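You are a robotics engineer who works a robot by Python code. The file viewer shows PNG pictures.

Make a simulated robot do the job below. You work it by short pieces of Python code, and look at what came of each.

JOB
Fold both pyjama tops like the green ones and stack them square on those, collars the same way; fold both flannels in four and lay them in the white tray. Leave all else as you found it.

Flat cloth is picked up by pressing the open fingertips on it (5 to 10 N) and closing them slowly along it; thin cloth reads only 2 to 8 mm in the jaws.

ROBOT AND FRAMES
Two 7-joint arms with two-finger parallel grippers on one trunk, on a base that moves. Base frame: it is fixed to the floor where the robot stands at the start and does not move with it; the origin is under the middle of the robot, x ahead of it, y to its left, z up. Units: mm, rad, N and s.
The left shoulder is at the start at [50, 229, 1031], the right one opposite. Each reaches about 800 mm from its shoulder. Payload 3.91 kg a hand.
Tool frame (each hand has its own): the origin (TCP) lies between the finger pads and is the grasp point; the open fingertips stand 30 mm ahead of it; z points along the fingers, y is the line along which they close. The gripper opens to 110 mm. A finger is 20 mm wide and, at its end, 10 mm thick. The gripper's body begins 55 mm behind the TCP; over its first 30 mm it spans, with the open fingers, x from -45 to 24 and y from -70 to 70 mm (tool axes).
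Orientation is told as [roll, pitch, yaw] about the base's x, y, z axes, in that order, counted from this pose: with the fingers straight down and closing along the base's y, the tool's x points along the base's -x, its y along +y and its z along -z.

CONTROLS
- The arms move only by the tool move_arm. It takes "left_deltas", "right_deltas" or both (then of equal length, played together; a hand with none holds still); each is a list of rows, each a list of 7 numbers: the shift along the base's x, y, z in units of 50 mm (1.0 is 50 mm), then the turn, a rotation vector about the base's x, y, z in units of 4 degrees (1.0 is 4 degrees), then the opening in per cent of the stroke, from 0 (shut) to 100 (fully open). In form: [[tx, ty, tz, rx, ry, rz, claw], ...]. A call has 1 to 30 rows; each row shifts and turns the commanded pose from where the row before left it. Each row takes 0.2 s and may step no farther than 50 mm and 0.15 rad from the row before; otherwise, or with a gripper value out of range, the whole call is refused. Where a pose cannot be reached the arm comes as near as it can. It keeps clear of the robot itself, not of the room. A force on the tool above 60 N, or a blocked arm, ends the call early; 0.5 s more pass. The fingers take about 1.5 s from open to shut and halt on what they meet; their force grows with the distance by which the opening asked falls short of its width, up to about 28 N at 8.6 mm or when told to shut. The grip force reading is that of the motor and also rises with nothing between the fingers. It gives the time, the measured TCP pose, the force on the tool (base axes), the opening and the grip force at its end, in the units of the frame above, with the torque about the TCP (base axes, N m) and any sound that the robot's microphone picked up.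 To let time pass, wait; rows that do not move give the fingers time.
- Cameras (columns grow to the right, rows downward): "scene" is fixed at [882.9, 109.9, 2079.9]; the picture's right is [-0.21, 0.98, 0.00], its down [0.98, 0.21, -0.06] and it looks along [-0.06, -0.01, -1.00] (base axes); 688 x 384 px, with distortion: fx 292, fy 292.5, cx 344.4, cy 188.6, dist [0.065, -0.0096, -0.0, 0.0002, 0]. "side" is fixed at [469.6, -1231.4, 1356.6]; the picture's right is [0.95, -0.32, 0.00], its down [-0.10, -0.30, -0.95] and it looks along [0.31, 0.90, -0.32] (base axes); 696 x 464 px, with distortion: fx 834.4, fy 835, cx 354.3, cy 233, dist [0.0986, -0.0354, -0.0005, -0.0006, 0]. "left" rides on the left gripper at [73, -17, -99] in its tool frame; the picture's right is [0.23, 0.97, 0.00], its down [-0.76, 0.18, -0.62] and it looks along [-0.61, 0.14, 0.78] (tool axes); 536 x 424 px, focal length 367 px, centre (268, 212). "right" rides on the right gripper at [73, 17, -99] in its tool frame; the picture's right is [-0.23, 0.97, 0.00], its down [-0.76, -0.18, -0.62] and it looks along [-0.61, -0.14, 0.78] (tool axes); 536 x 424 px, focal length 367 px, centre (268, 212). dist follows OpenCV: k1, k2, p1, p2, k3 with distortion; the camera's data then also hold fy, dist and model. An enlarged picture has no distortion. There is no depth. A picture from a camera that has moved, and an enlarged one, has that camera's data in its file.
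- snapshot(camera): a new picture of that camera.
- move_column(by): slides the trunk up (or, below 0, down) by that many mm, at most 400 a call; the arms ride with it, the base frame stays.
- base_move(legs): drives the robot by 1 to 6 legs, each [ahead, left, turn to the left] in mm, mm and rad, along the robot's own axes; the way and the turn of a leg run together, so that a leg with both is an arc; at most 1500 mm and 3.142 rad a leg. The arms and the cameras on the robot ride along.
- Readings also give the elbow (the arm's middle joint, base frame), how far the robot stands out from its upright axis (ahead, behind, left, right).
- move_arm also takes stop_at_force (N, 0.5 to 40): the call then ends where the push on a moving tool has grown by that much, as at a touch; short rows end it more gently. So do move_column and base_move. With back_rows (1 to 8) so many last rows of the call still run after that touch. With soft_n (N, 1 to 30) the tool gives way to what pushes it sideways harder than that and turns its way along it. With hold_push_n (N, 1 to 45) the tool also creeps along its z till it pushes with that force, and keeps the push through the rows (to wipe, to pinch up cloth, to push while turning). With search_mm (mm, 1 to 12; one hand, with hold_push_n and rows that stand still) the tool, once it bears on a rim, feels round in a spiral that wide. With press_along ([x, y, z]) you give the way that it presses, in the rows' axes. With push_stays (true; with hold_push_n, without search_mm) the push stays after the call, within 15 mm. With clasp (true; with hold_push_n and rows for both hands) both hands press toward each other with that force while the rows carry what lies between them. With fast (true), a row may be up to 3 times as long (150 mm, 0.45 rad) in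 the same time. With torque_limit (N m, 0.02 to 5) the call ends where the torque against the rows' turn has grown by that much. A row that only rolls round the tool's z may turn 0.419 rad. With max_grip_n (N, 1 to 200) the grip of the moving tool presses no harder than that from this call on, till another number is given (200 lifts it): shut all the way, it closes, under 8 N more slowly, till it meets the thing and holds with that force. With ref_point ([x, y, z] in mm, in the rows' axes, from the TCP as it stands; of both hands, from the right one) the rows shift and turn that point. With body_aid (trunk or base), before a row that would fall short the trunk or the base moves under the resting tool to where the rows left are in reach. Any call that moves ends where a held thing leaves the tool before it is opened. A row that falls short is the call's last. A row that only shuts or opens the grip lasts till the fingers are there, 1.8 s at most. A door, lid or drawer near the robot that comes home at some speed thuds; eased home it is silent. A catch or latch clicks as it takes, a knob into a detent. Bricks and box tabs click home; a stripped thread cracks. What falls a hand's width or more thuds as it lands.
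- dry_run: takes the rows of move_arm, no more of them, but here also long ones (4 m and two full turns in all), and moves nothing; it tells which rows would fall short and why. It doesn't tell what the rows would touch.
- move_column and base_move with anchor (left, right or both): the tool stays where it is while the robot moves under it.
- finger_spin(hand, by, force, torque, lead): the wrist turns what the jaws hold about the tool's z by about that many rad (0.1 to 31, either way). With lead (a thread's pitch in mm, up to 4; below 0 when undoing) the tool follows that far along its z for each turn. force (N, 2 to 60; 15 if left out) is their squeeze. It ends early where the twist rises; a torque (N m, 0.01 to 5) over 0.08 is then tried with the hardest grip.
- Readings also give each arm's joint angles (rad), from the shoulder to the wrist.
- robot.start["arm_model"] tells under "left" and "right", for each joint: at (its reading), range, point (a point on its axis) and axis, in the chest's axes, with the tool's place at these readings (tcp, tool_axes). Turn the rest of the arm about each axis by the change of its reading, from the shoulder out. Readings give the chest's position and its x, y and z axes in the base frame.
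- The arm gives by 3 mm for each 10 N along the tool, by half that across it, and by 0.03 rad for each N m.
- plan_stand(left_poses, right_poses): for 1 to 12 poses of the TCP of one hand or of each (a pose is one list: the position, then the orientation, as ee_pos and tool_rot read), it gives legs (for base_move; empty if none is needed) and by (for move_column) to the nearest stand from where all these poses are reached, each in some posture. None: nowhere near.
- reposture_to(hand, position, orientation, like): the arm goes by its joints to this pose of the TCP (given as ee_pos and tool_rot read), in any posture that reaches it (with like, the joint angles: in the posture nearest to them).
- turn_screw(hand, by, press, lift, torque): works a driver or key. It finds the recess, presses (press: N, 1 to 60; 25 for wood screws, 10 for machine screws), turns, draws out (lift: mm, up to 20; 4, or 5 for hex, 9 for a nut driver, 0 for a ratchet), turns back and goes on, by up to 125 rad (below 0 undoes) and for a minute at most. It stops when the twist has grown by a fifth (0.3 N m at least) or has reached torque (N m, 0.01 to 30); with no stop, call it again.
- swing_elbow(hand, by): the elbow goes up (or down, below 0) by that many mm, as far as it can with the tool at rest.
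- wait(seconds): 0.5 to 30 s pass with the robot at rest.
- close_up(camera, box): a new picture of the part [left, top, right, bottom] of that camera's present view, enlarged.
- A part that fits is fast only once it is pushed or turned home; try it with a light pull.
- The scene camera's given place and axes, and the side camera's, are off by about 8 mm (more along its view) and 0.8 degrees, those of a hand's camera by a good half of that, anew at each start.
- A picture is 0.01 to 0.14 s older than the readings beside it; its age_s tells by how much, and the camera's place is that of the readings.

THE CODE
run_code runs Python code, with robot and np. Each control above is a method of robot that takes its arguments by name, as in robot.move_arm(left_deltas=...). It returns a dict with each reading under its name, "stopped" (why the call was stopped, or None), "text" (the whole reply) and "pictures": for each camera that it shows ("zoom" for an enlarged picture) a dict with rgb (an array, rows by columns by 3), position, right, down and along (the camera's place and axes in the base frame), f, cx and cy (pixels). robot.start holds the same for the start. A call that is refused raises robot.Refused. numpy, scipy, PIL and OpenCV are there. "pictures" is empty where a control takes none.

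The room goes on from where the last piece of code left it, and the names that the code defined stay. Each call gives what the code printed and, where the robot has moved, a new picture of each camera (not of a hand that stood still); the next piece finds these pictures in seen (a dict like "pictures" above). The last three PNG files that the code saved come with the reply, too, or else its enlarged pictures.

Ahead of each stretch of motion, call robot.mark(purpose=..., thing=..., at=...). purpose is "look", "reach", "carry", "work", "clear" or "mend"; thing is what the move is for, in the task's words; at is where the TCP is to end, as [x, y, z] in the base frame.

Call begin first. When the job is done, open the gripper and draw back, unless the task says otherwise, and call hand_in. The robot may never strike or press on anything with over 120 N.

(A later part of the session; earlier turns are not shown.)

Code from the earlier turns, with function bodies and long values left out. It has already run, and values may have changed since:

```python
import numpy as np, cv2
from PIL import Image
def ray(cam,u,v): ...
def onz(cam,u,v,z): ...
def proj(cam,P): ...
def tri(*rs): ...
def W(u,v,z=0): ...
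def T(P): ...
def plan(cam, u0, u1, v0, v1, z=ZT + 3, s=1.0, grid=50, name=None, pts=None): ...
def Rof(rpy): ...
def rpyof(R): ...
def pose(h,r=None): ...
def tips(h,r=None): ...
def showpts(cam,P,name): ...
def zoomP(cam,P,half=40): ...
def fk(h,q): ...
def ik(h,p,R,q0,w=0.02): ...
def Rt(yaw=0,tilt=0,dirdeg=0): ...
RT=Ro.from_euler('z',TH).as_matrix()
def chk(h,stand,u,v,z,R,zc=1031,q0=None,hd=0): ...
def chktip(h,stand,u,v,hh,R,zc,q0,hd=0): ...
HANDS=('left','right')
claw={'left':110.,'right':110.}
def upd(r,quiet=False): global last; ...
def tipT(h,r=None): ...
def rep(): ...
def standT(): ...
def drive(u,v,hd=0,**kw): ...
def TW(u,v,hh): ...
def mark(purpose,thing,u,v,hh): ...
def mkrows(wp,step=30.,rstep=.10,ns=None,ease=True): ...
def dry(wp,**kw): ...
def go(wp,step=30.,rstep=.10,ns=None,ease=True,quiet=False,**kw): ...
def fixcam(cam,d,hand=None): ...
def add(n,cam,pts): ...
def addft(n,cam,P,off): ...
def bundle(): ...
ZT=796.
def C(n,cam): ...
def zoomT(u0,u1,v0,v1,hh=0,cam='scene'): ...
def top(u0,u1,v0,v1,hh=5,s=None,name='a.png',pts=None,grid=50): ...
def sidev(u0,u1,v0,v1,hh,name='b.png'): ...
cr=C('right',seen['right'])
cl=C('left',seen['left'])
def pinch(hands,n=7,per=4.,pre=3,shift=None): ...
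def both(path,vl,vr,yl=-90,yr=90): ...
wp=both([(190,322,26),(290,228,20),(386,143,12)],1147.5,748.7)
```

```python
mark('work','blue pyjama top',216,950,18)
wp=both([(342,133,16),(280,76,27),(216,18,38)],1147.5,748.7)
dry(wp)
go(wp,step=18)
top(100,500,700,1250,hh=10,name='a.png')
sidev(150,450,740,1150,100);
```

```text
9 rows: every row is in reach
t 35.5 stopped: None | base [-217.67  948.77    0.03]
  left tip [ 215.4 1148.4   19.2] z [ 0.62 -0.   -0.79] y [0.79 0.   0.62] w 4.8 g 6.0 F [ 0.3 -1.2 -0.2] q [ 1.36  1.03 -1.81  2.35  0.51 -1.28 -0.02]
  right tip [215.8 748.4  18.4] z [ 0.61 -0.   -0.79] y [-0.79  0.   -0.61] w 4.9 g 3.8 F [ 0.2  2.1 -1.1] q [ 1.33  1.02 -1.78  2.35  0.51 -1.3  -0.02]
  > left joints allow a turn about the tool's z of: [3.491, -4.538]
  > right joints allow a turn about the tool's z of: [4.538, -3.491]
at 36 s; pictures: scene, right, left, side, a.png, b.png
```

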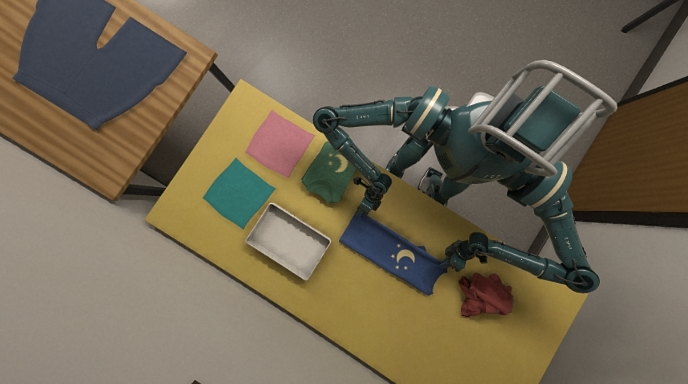

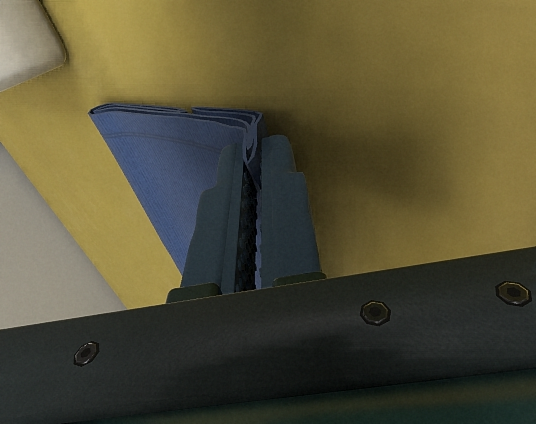

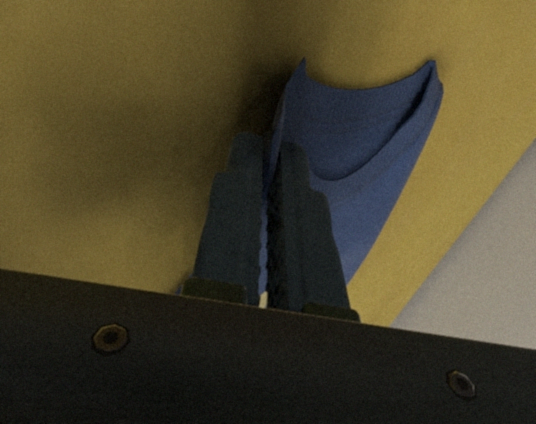

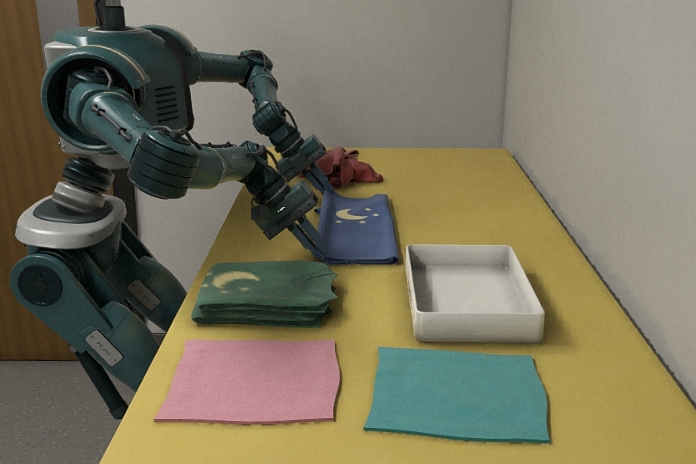

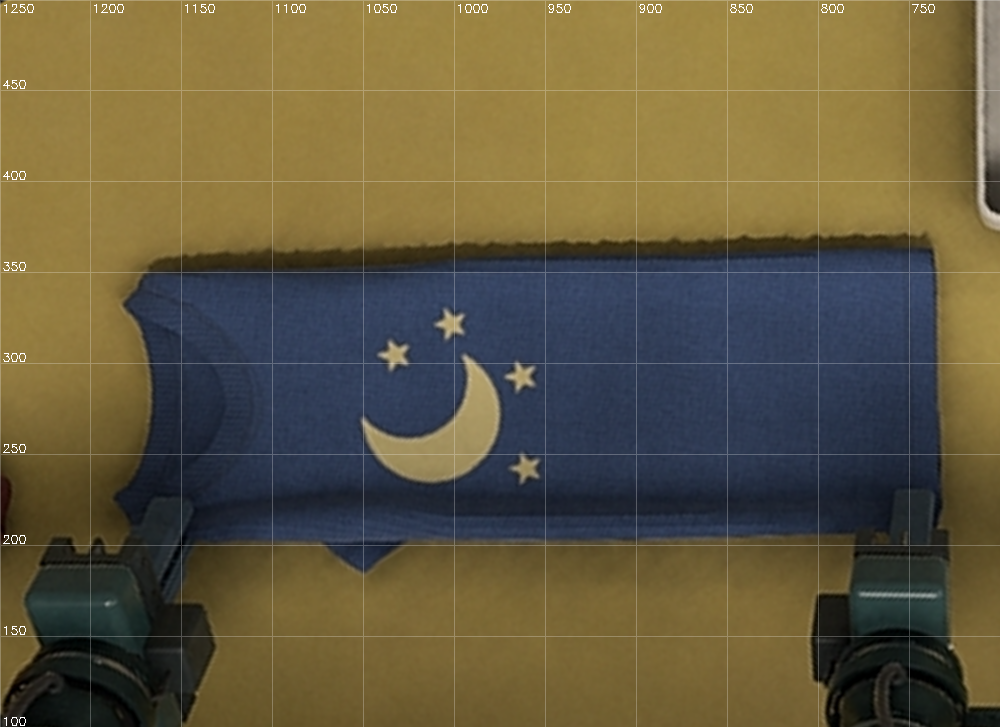

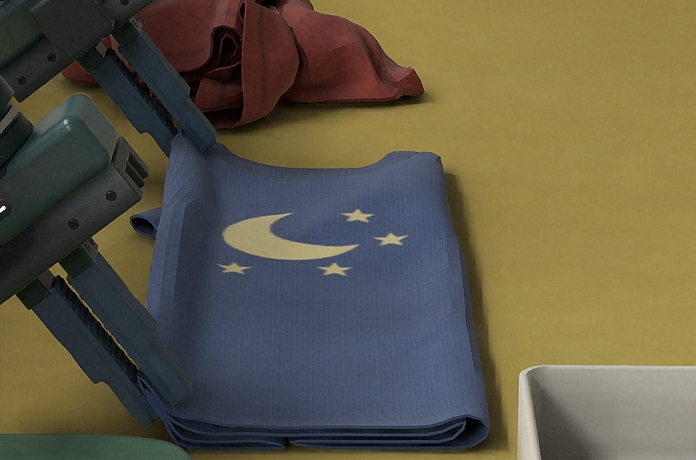

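```python
go({'left':[(201,1148,17,Rt(-90,40),0)],'right':[(212,748.6,17,Rt(90,40),0)]},step=6,quiet=True)
def release(hands,op=22,back=35,up=0):
    r=robot.move_arm(**{h+'_deltas':[[0,0,0,0,0,0,op/1.1]] for h in hands})
    for h in hands: claw[h]=op
    upd(r,True)
    wp={}
    for h in hands:
        t=tipT(h);z=(RT.T@pose(h)[1])[:,2];q=t-z*back;wp[h]=[(q[0],q[1],q[2]+up,None,op)]
    return wp
mark('clear','blue pyjama top',160,950,80)
wp=release(HANDS)
wp['left'].append((165,1120,85,Rt(-80,25),35));wp['right'].append((180,760,85,Rt(100,25),35))
go(wp,step=20)
top(100,500,700,1250,hh=10,name='a.png')
sidev(150,450,740,1150,100);
```

```text
t 39.0 stopped: None | base [-217.67  948.77    0.03]
  left tip [ 178.9 1146.8   45.5] z [ 0.62  0.   -0.79] y [0.78 0.02 0.62] w 24.7 g 0.2 F [ 0.2 -0.  -0.1] q [ 1.4   1.07 -1.81  2.51  0.53 -1.4   0.05]
  right tip [187.  750.6  53.6] z [ 0.59  0.   -0.81] y [-0.8  -0.04 -0.59] w 25.1 g 0.0 F [ 0.1  1.2 -1.2] q [ 1.4   1.06 -1.74  2.48  0.63 -1.39 -0.07]
  > left hand out of reach, approached as far as the arm can: row 3 (row 3: joint 4 at its end (1 is at the shoulder); short by 9.0 mm and 0.035 rad)
  > left joints allow a turn about the tool's z of: [3.491, -4.363]
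  > right joints allow a turn about the tool's z of: [4.538, -3.316]
at 39 s; pictures: scene, right, left, side, a.png, b.png
```

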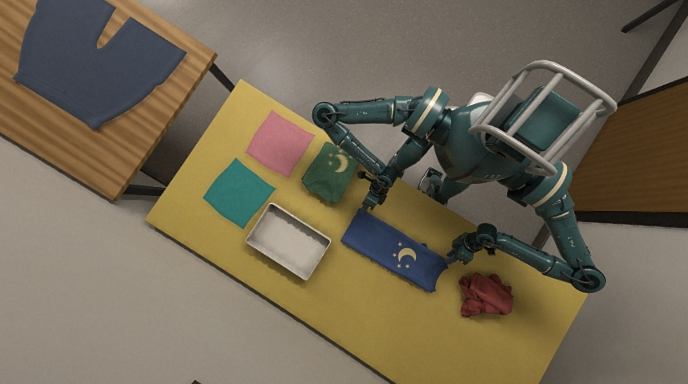

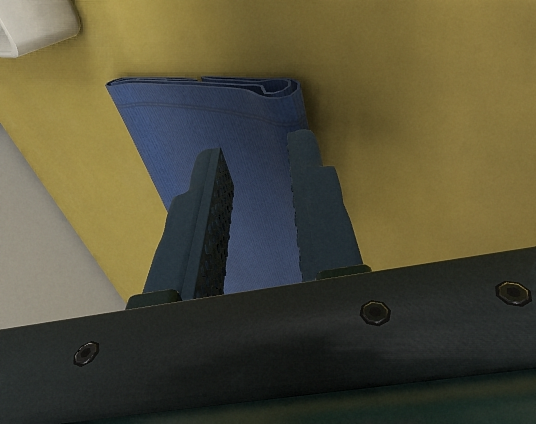

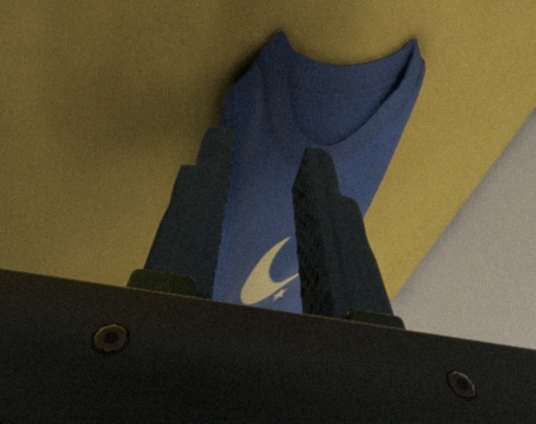

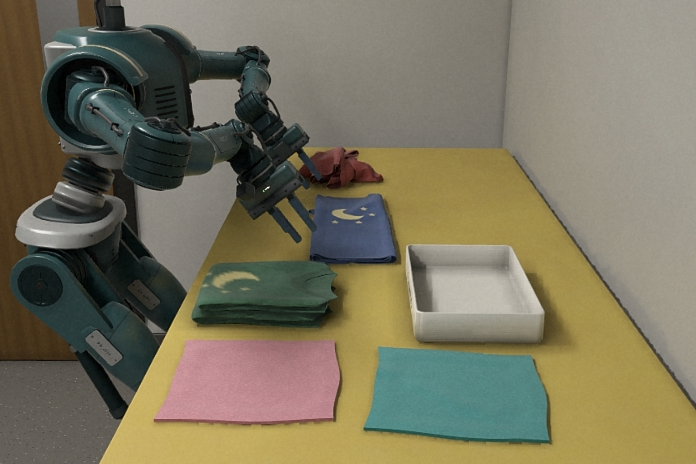

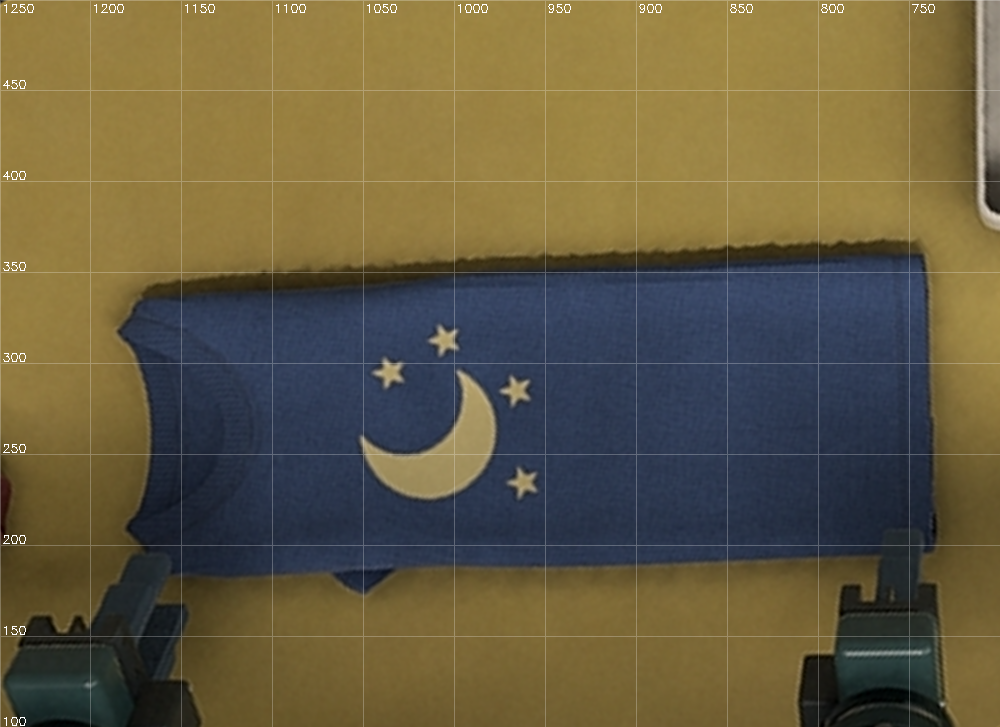

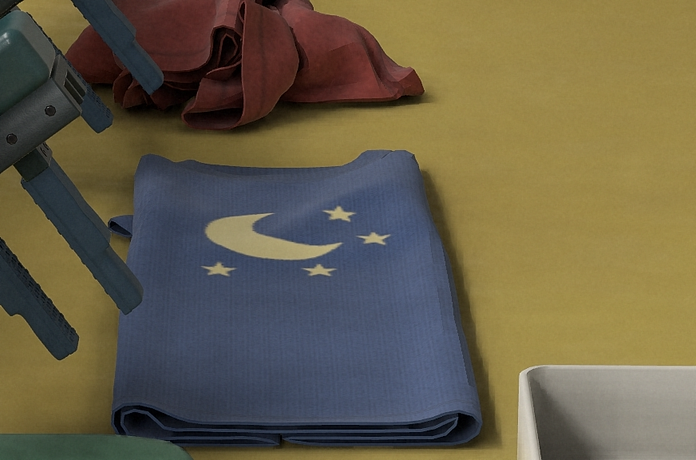

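```python
mark('reach','blue pyjama top',270,955,0)
wp={'left':[(200,1080,75,Rt(-60,20),40),(205,975,55,Rt(-10,6),58),(206,953,22,Rt(2.5,3),60)],
    'right':[(250,800,80,Rt(120,20),40),(328,935,55,Rt(172,0),58),(334,958.5,22,Rt(182.5,0),60)]}
t=dry(wp,step=40,rstep=.14)
if 'every row is in reach' in t:
    go(wp,step=40,rstep=.14)
    sidev(150,400,900,1000,200);
```

```text
14 rows: every row is in reach
t 42.3 stopped: None | base [-217.67  948.77    0.03]
  left tip [205.2 952.6  21.2] z [ 0.05  0.   -1.  ] y [-0.04  1.    0.  ] w 58.1 g 0.1 F [-0.1  0.1 -0.1] q [ 1.29  0.28 -1.45  1.72  1.26 -1.64  1.45]
  right tip [334.2 959.2  21.4] z [-0.    0.01 -1.  ] y [ 0.05 -1.   -0.01] w 58.3 g 0.1 F [ 0.1 -0.2 -0.3] q [ 1.49  0.03 -1.66  0.97  1.57 -1.44 -2.25]
  > left joints allow a turn about the tool's z of: [4.363, -1.745]
  > right joints allow a turn about the tool's z of: [5.236, -0.698]
at 42 s; pictures: scene, right, left, side, b.png
```

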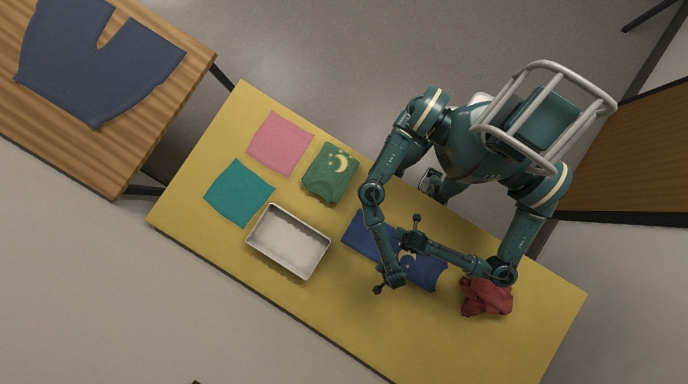

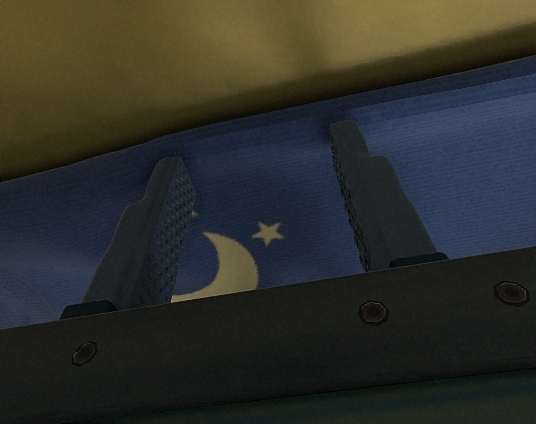

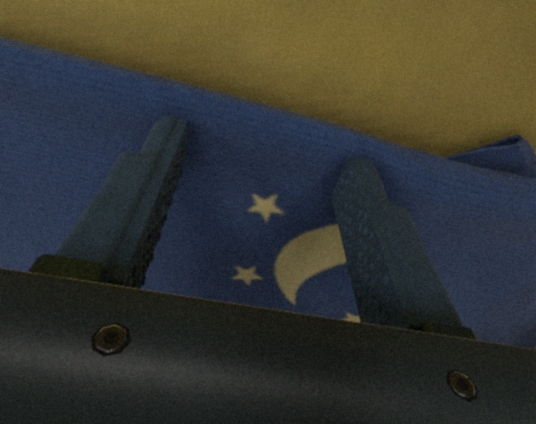

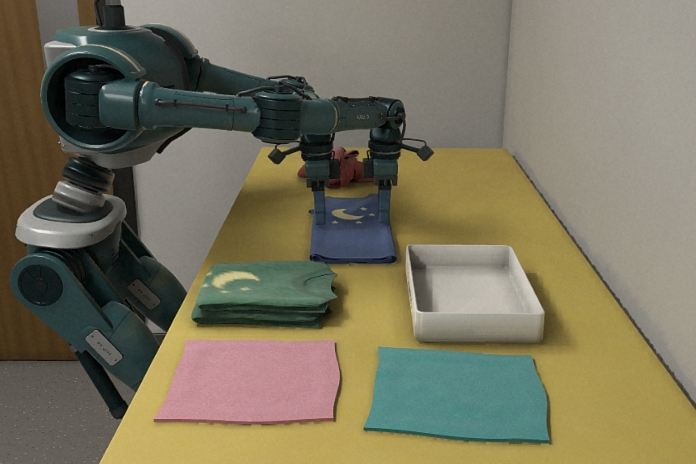

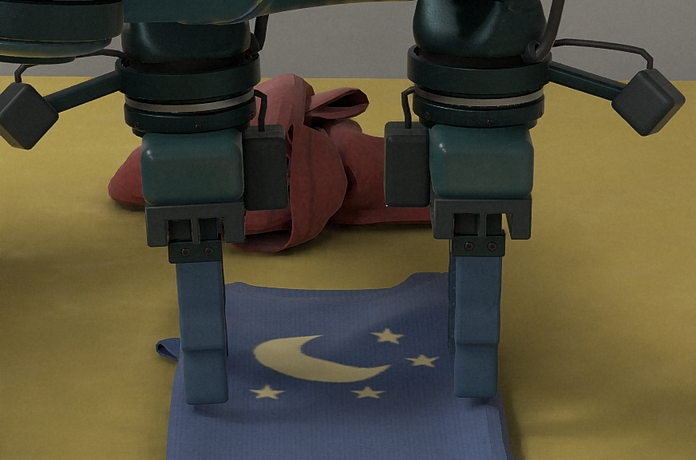

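```python
cr=C('right',seen['right']);cl=C('left',seen['left'])
print('s2',T(onz(cr,268,233,808)),'s1',T(onz(cl,265,207,808)),'s2',T(onz(cl,245,274,808)))
go({'left':[(206,953,10,None,60)],'right':[(334,958.5,10,None,60)]},quiet=True,ease=False)
pinch(HANDS,per=5.5,pre=2)
sidev(150,400,900,1000,200);
```

```text
s2 [281.05 965.7  808.  ] s1 [233.73 961.46 808.  ] s2 [282.8 964.2 808. ]
t 53.0 stopped: None | base [-217.67  948.77    0.03]
  left tip [206.6 952.7   8. ] z [ 0.05  0.   -1.  ] y [-0.05  1.   -0.  ] w 8.4 g 9.6 F [-0.2  1.1  7.5] q [ 1.26  0.28 -1.46  1.7   1.23 -1.62  1.44]
  right tip [333.3 958.5   5.3] z [ 0.  0. -1.] y [ 0.05 -1.   -0.  ] w 7.8 g 11.8 F [ 0.  -1.3  6.7] q [ 1.46  0.02 -1.67  0.95  1.54 -1.42 -2.25]
  > left joints allow a turn about the tool's z of: [4.363, -1.745]
  > right joints allow a turn about the tool's z of: [5.236, -0.698]
at 53 s; pictures: scene, right, left, side, b.png
```

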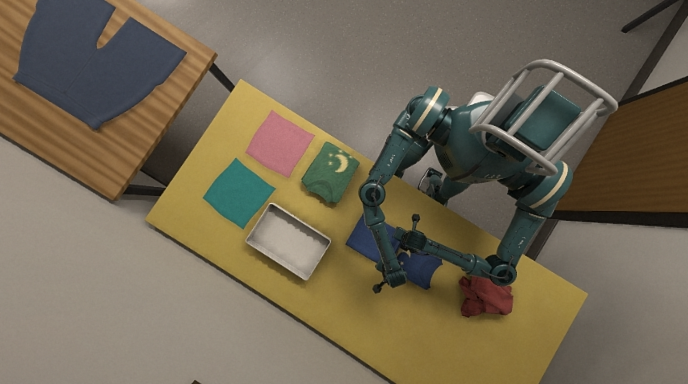

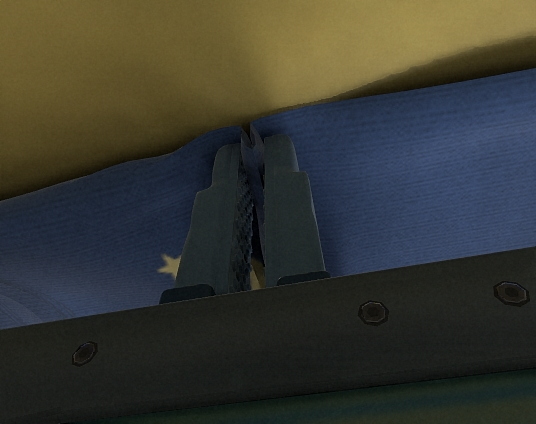

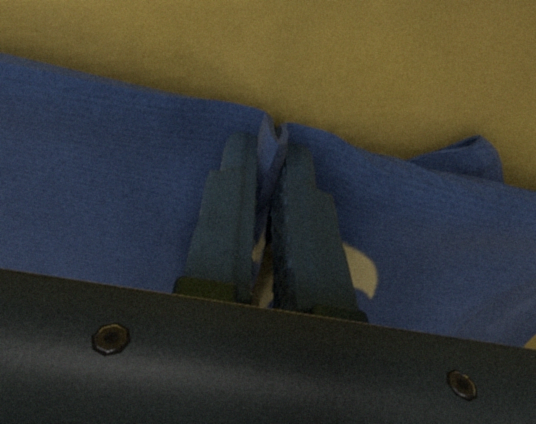

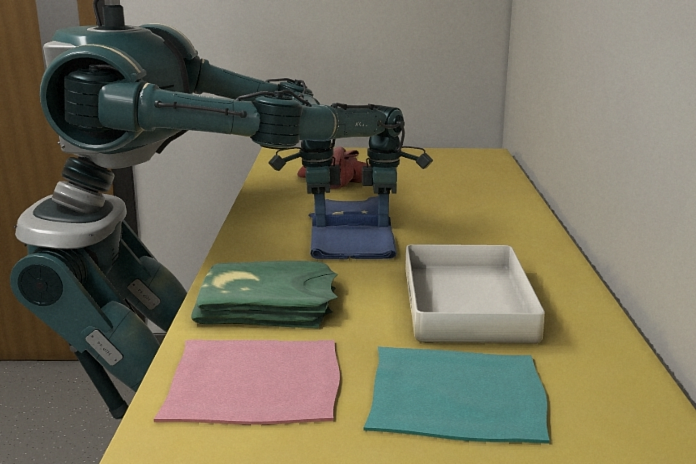

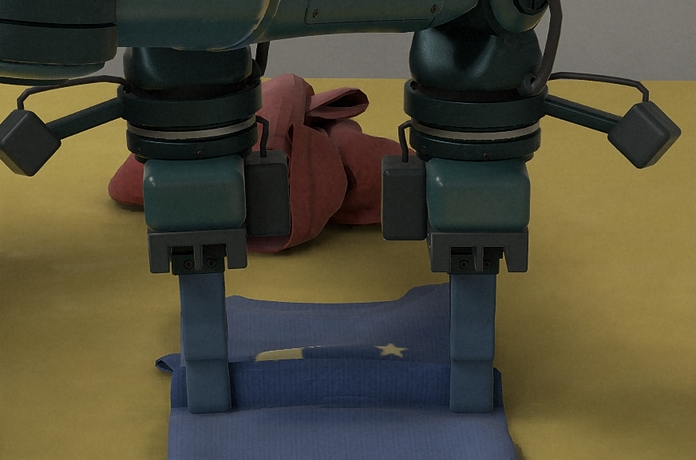

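```python
def pairwp(path,half,ylo=0,yro=180):
    wp={'left':[],'right':[]}
    for (u,v,hh,phi,t) in path:
        d=np.array([np.cos(np.radians(phi)),np.sin(np.radians(phi))])*half
        wp['left'].append((u-d[0],v-d[1],hh,Rt(phi+ylo,t,phi+90),None))
        wp['right'].append((u+d[0],v+d[1],hh,Rt(phi+yro,t,phi+90),None))
    return wp
mark('carry','blue pyjama top',330,950,270)
wp=pairwp([(270,956,50,2.5,0),(268,955,140,0,0),(270,953,215,-18,2),(290,950,255,-45,8),(320,950,268,-70,14),(350,950,270,-90,20)],64)
t=dry(wp,step=28,rstep=.11)
if 'every row is in reach' in t:
    go(wp,step=28,rstep=.11)
    sidev(200,480,900,1000,330);
```

```text
21 rows: every row is in reach
t 57.7 stopped: None | base [-217.67  948.77    0.03]
  left tip [ 350.2 1014.9  266.6] z [ 0.34  0.   -0.94] y [ 0.94 -0.    0.34] w 7.8 g 7.9 F [-0.1  0.1 -0.6] q [ 1.93  0.34 -1.56  1.37  1.58 -1.58 -0.54]
  right tip [350.7 886.3 265.6] z [ 0.35  0.   -0.94] y [-0.94 -0.   -0.35] w 7.2 g 11.4 F [ 0.1  0.4 -1.1] q [ 1.92  0.32 -1.54  1.36  1.56 -1.59 -0.54]
  > left joints allow a turn about the tool's z of: [2.443, -3.491]
  > right joints allow a turn about the tool's z of: [3.491, -2.443]
at 58 s; pictures: scene, right, left, side, b.png
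```

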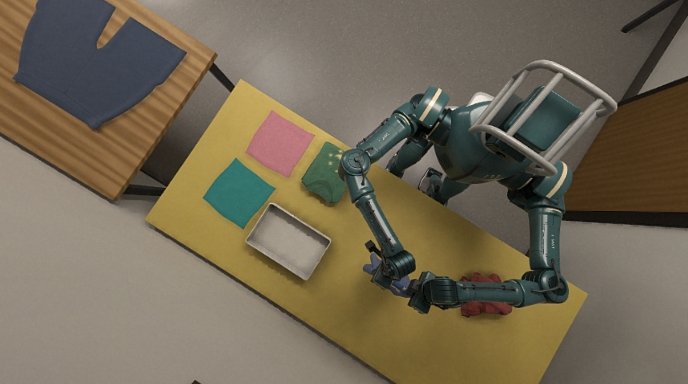

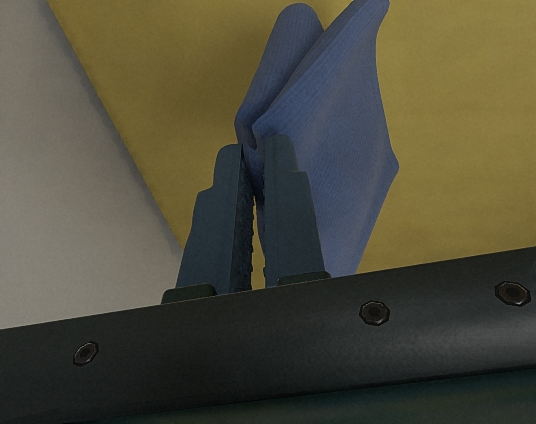

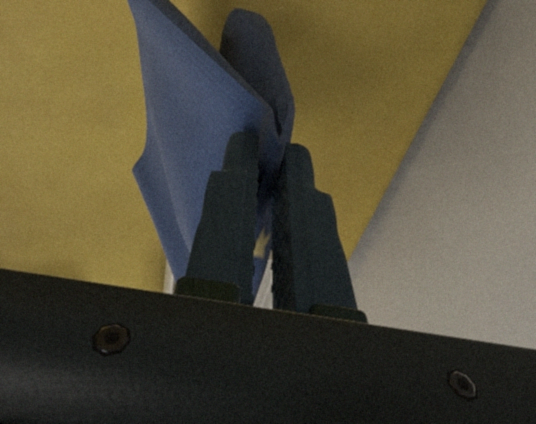

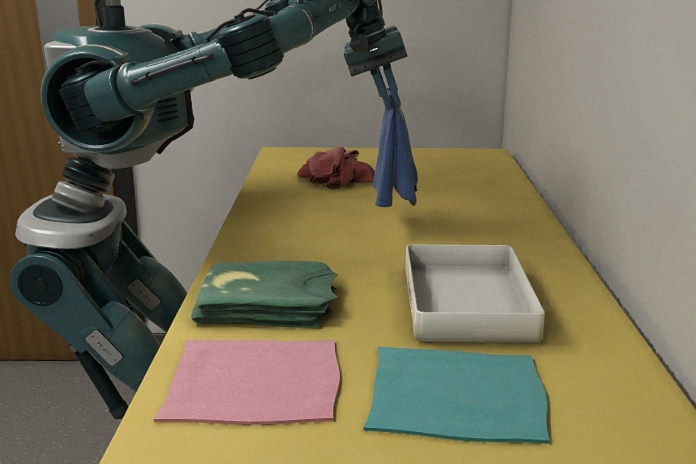

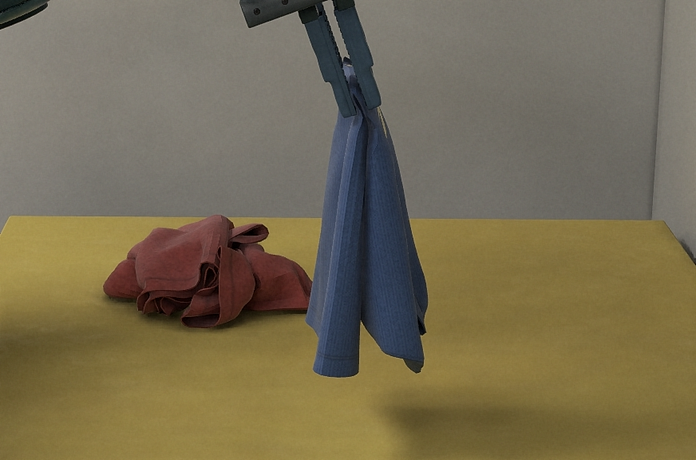

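```python
zg=top(-20,330,400,720,hh=37,name='c.png',grid=25)
mark('carry','blue pyjama top',240,557,268)
drive(-330,557)
sidev(0,330,480,640,300);
```

```text
t 63.0 stopped: None | base [-328.63  563.96   -0.14]
  left tip [238.1 629.7 266.5] z [ 0.34  0.   -0.94] y [0.94 0.   0.34] w 7.8 g 7.4 F [ 0.3 -0.1 -0.3] q [ 1.93  0.34 -1.56  1.37  1.58 -1.58 -0.54]
  right tip [238.5 500.7 265. ] z [ 0.34  0.   -0.94] y [-0.94  0.   -0.34] w 7.2 g 11.1 F [-0.2  0.8 -0.9] q [ 1.91  0.32 -1.54  1.36  1.56 -1.59 -0.53]
at 63 s; pictures: scene, right, left, side, c.png, b.png
```

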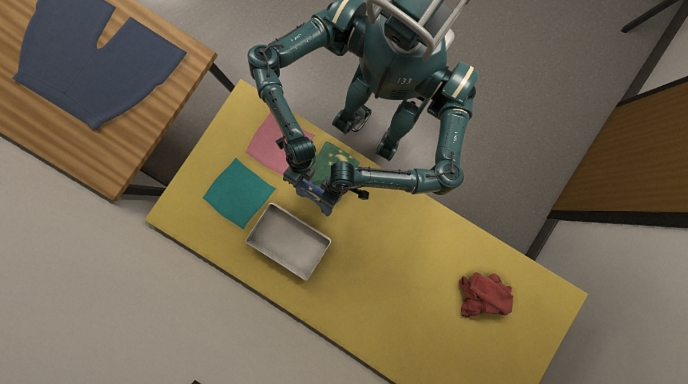

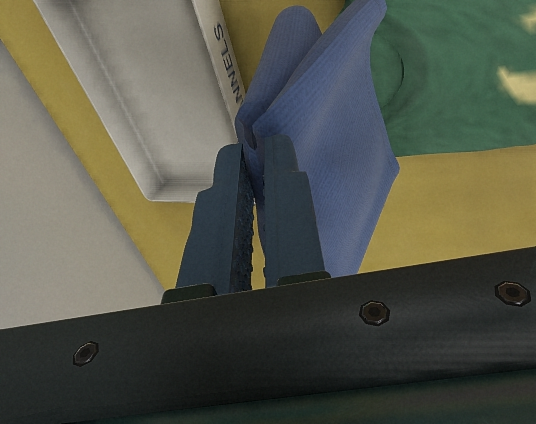

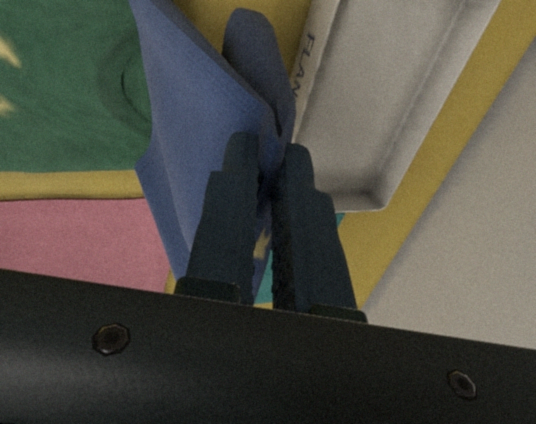

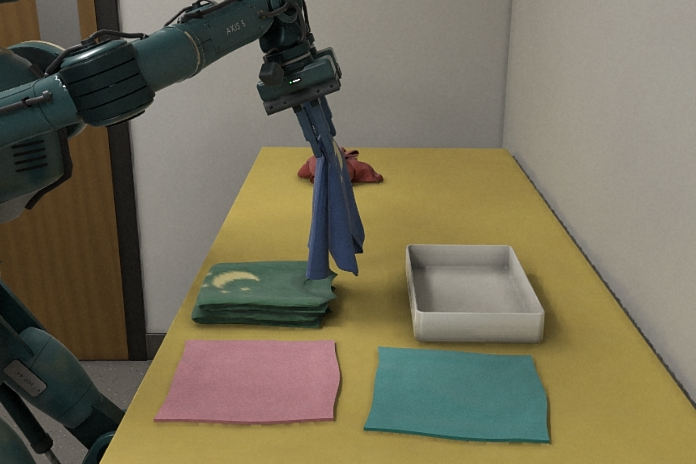

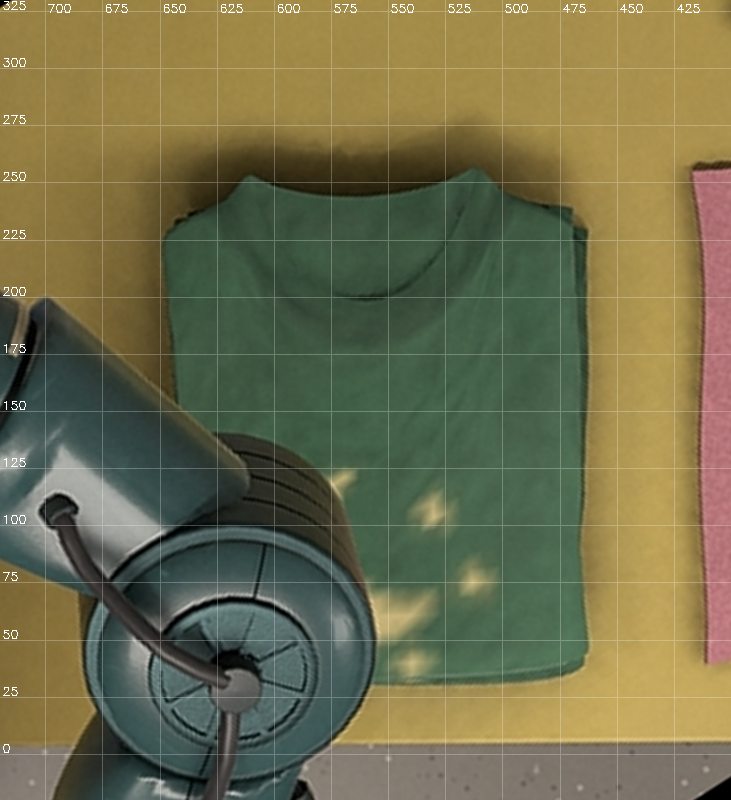

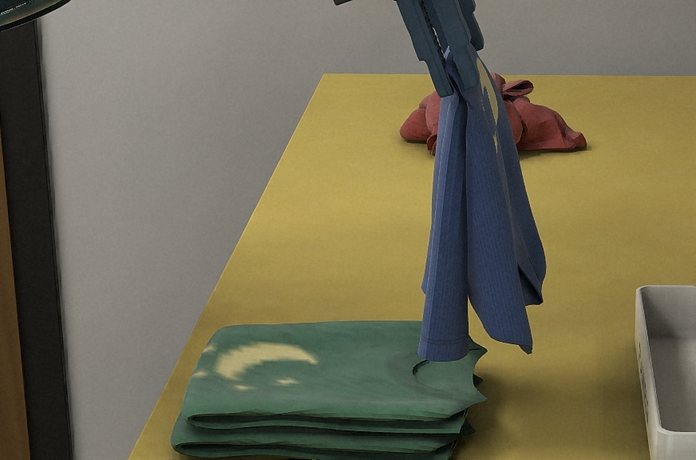

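```python
def vax(u): return 551+(u-40)*0.035
mark('carry','blue pyjama top',52,551,55)
path=[(266,240,22),(240,208,24),(150,130,32),(85,76,38),(56,58,40)]
wp=pairwp([(u,vax(u),hh,-88,t) for u,hh,t in path],64.5)
t=dry(wp,step=18)
if 'every row is in reach' in t:
    go(wp,step=18)
    top(-20,330,400,720,hh=50,name='a.png',grid=25)
    sidev(0,300,470,640,120);
```

```text
19 rows: every row is in reach
t 67.4 stopped: None | base [-328.66  563.74   -0.14]
  left tip [ 52.8 615.5  57.6] z [ 0.64  0.02 -0.77] y [0.77 0.03 0.64] w 7.8 g 8.1 F [ 0.8 -0.1  0.4] q [ 1.63  0.34 -1.93  2.35  0.76 -1.65  0.55]
  right tip [ 57.6 486.9  58.5] z [ 0.64  0.02 -0.77] y [-0.77 -0.03 -0.64] w 7.2 g 11.1 F [ 0.6  1.6 -0.9] q [ 1.58  0.48 -1.92  2.4   0.68 -1.6   0.41]
  > left joints allow a turn about the tool's z of: [3.84, -2.967]
  > right joints allow a turn about the tool's z of: [4.014, -4.189]
at 67 s; pictures: scene, right, left, side, a.png, b.png
```

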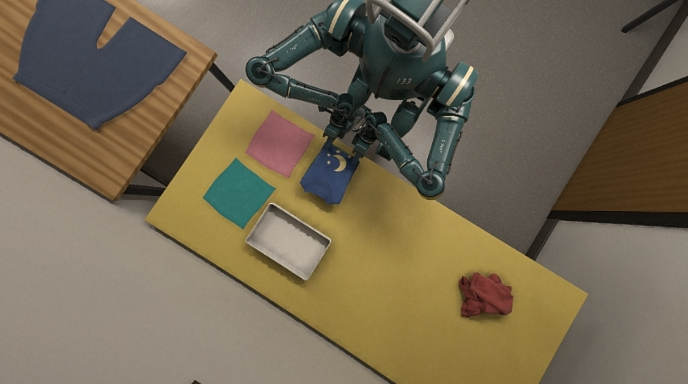

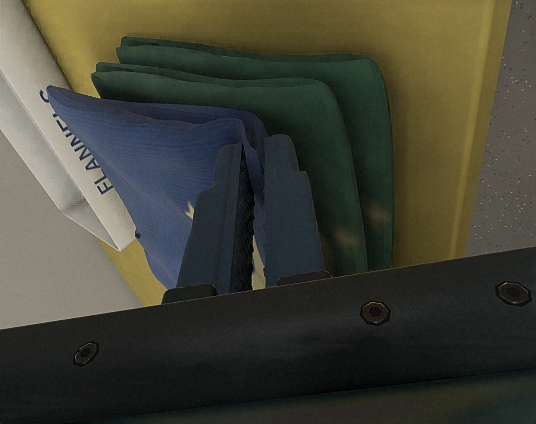

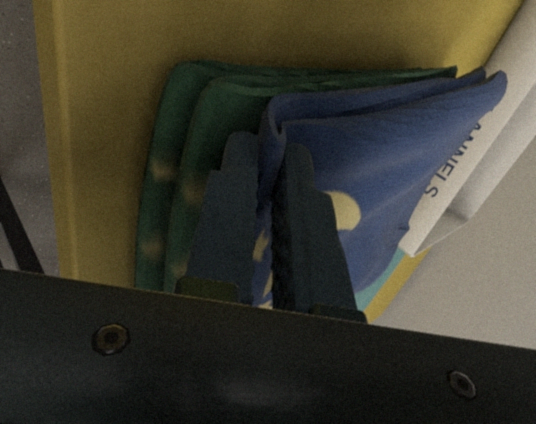

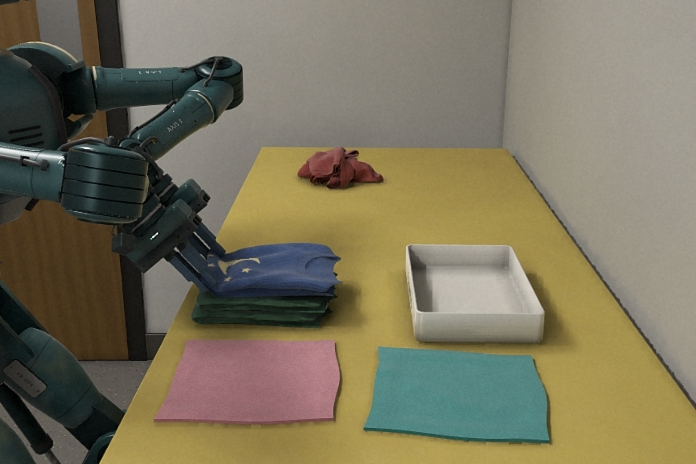

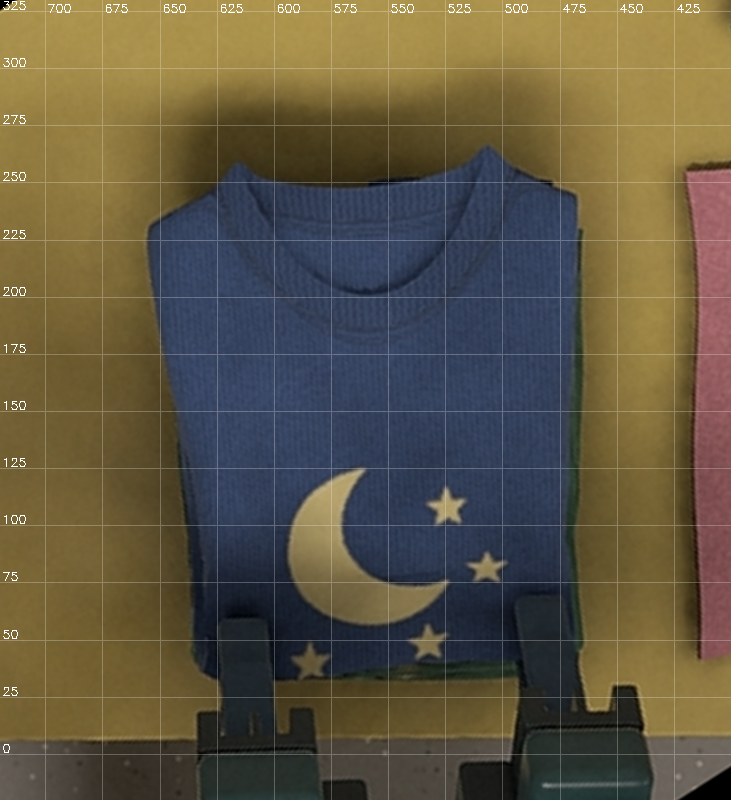

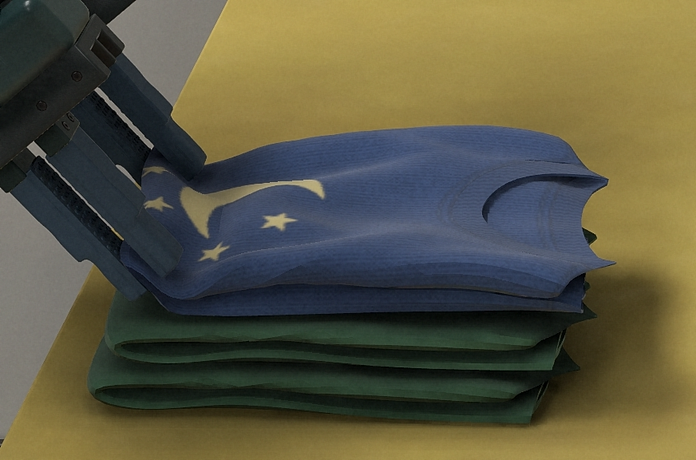

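```python
go({'left':[(51,615.5,55,Rt(-90,38),0)],'right':[(51,486.7,55,Rt(90,38),0)]},step=5,quiet=True)
mark('clear','blue pyjama top',45,551,130)
wp=release(HANDS,op=26,back=26)
for h,y,v in (('left',-90,622),('right',90,480)):
    a=wp[h][0];wp[h]=[(a[0],a[1],a[2],Rt(y,33),26),(40,v,115,Rt(y,18),40),(60,v+(25 if h=='left' else -25),160,Rt(y,8),50)]
t=dry(wp,step=22)
if 'every row is in reach' in t:
    go(wp,step=22)
    top(-20,330,400,720,hh=58,name='a.png',grid=25)
    sidev(0,300,470,640,120);
```

```text
8 rows: every row is in reach
t 75.7 stopped: None | base [-328.66  563.74   -0.14]
  left tip [ 59.4 646.4 159.8] z [ 0.14  0.   -0.99] y [ 0.99 -0.01  0.14] w 51.1 g 0.1 F [ 0.1 -0.1 -0.2] q [ 1.79  0.58 -1.56  2.07  1.65 -1.59 -0.08]
  right tip [ 59.1 454.8 160.4] z [ 0.14 -0.   -0.99] y [-0.99  0.   -0.14] w 48.6 g 0.0 F [-0.1  0.3 -0.7] q [ 1.75  0.65 -1.51  2.1   1.64 -1.62 -0.12]
  > left joints allow a turn about the tool's z of: [2.793, -3.142]
  > right joints allow a turn about the tool's z of: [3.142, -2.793]
at 76 s; pictures: scene, right, left, side, a.png, b.png
```

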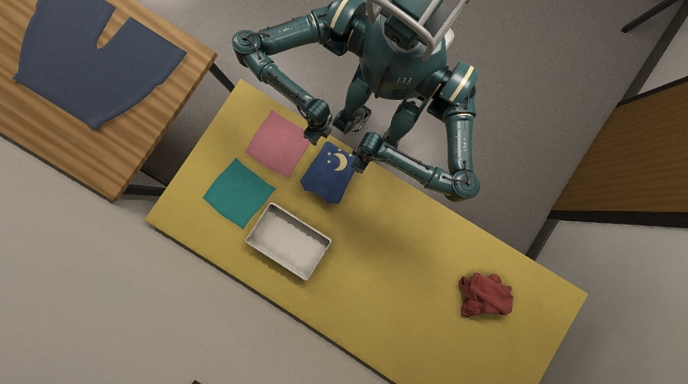

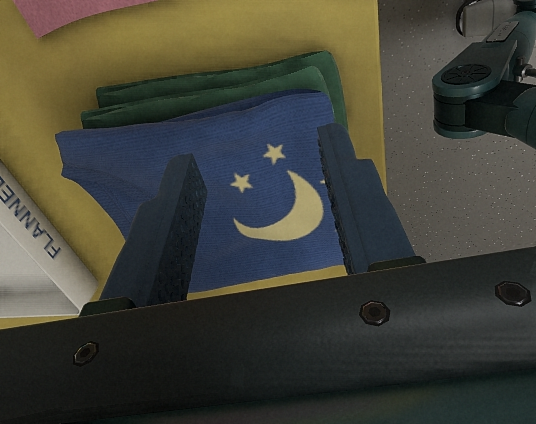

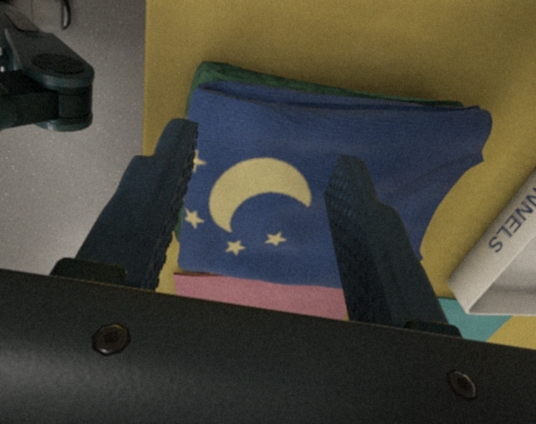

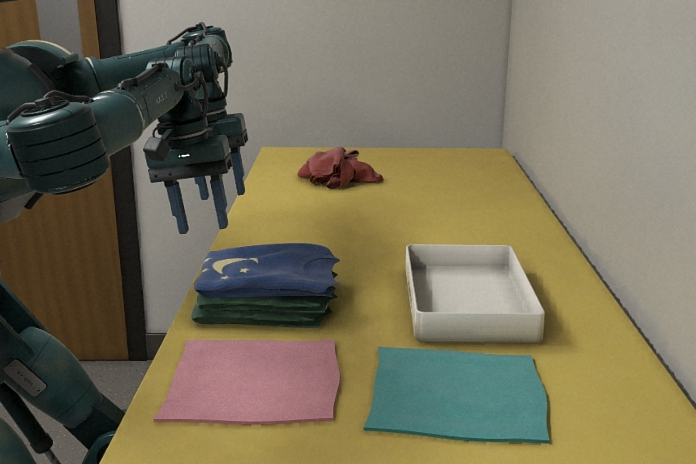

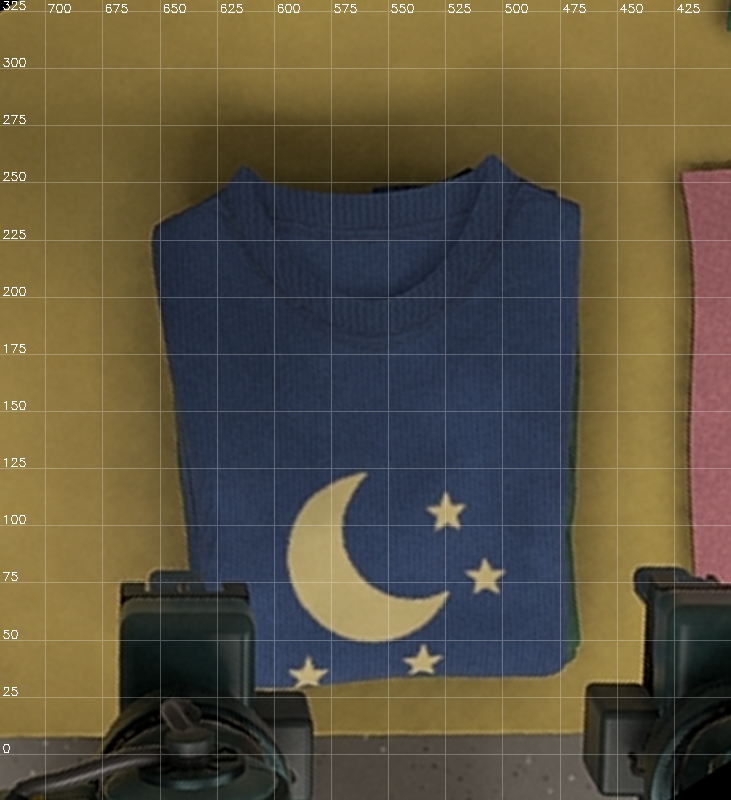

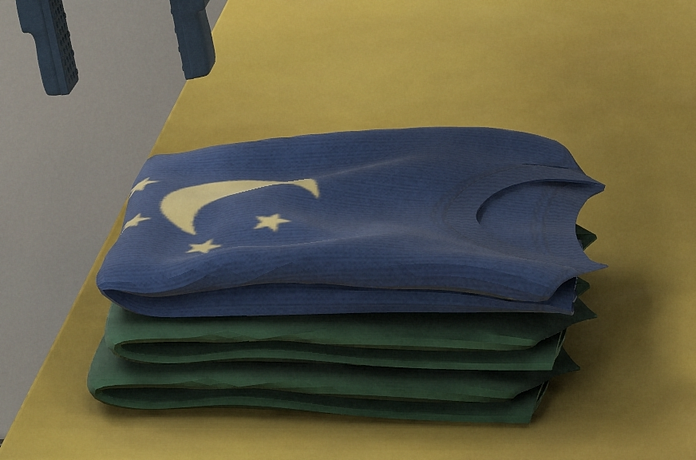

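```python
def enh(im,gam=.7,sc=1.6):
    a=(im/255.)**gam;a=np.clip((a-a.mean())*1.5+.5,0,1)
    return cv2.resize((a*255).astype(np.uint8),None,fx=sc,fy=sc,interpolation=cv2.INTER_CUBIC)
zr=C('scene',robot.close_up(camera='scene',box=[430,263,544,327])['pictures']['zoom'])
zs=C('side',robot.close_up(camera='side',box=[283,130,399,207])['pictures']['zoom'])
Image.fromarray(enh(zr['rgb'][40:350,170:540],sc=3)).save('a.png')
Image.fromarray(enh(zs['rgb'][80:380,60:640],sc=2)).save('b.png')
im=plan(zr,90,390,1220,1520,z=ZT+40,s=3,grid=50,name='c.png')
```

```text
at 76 s; pictures: a.png, b.png, c.png
```

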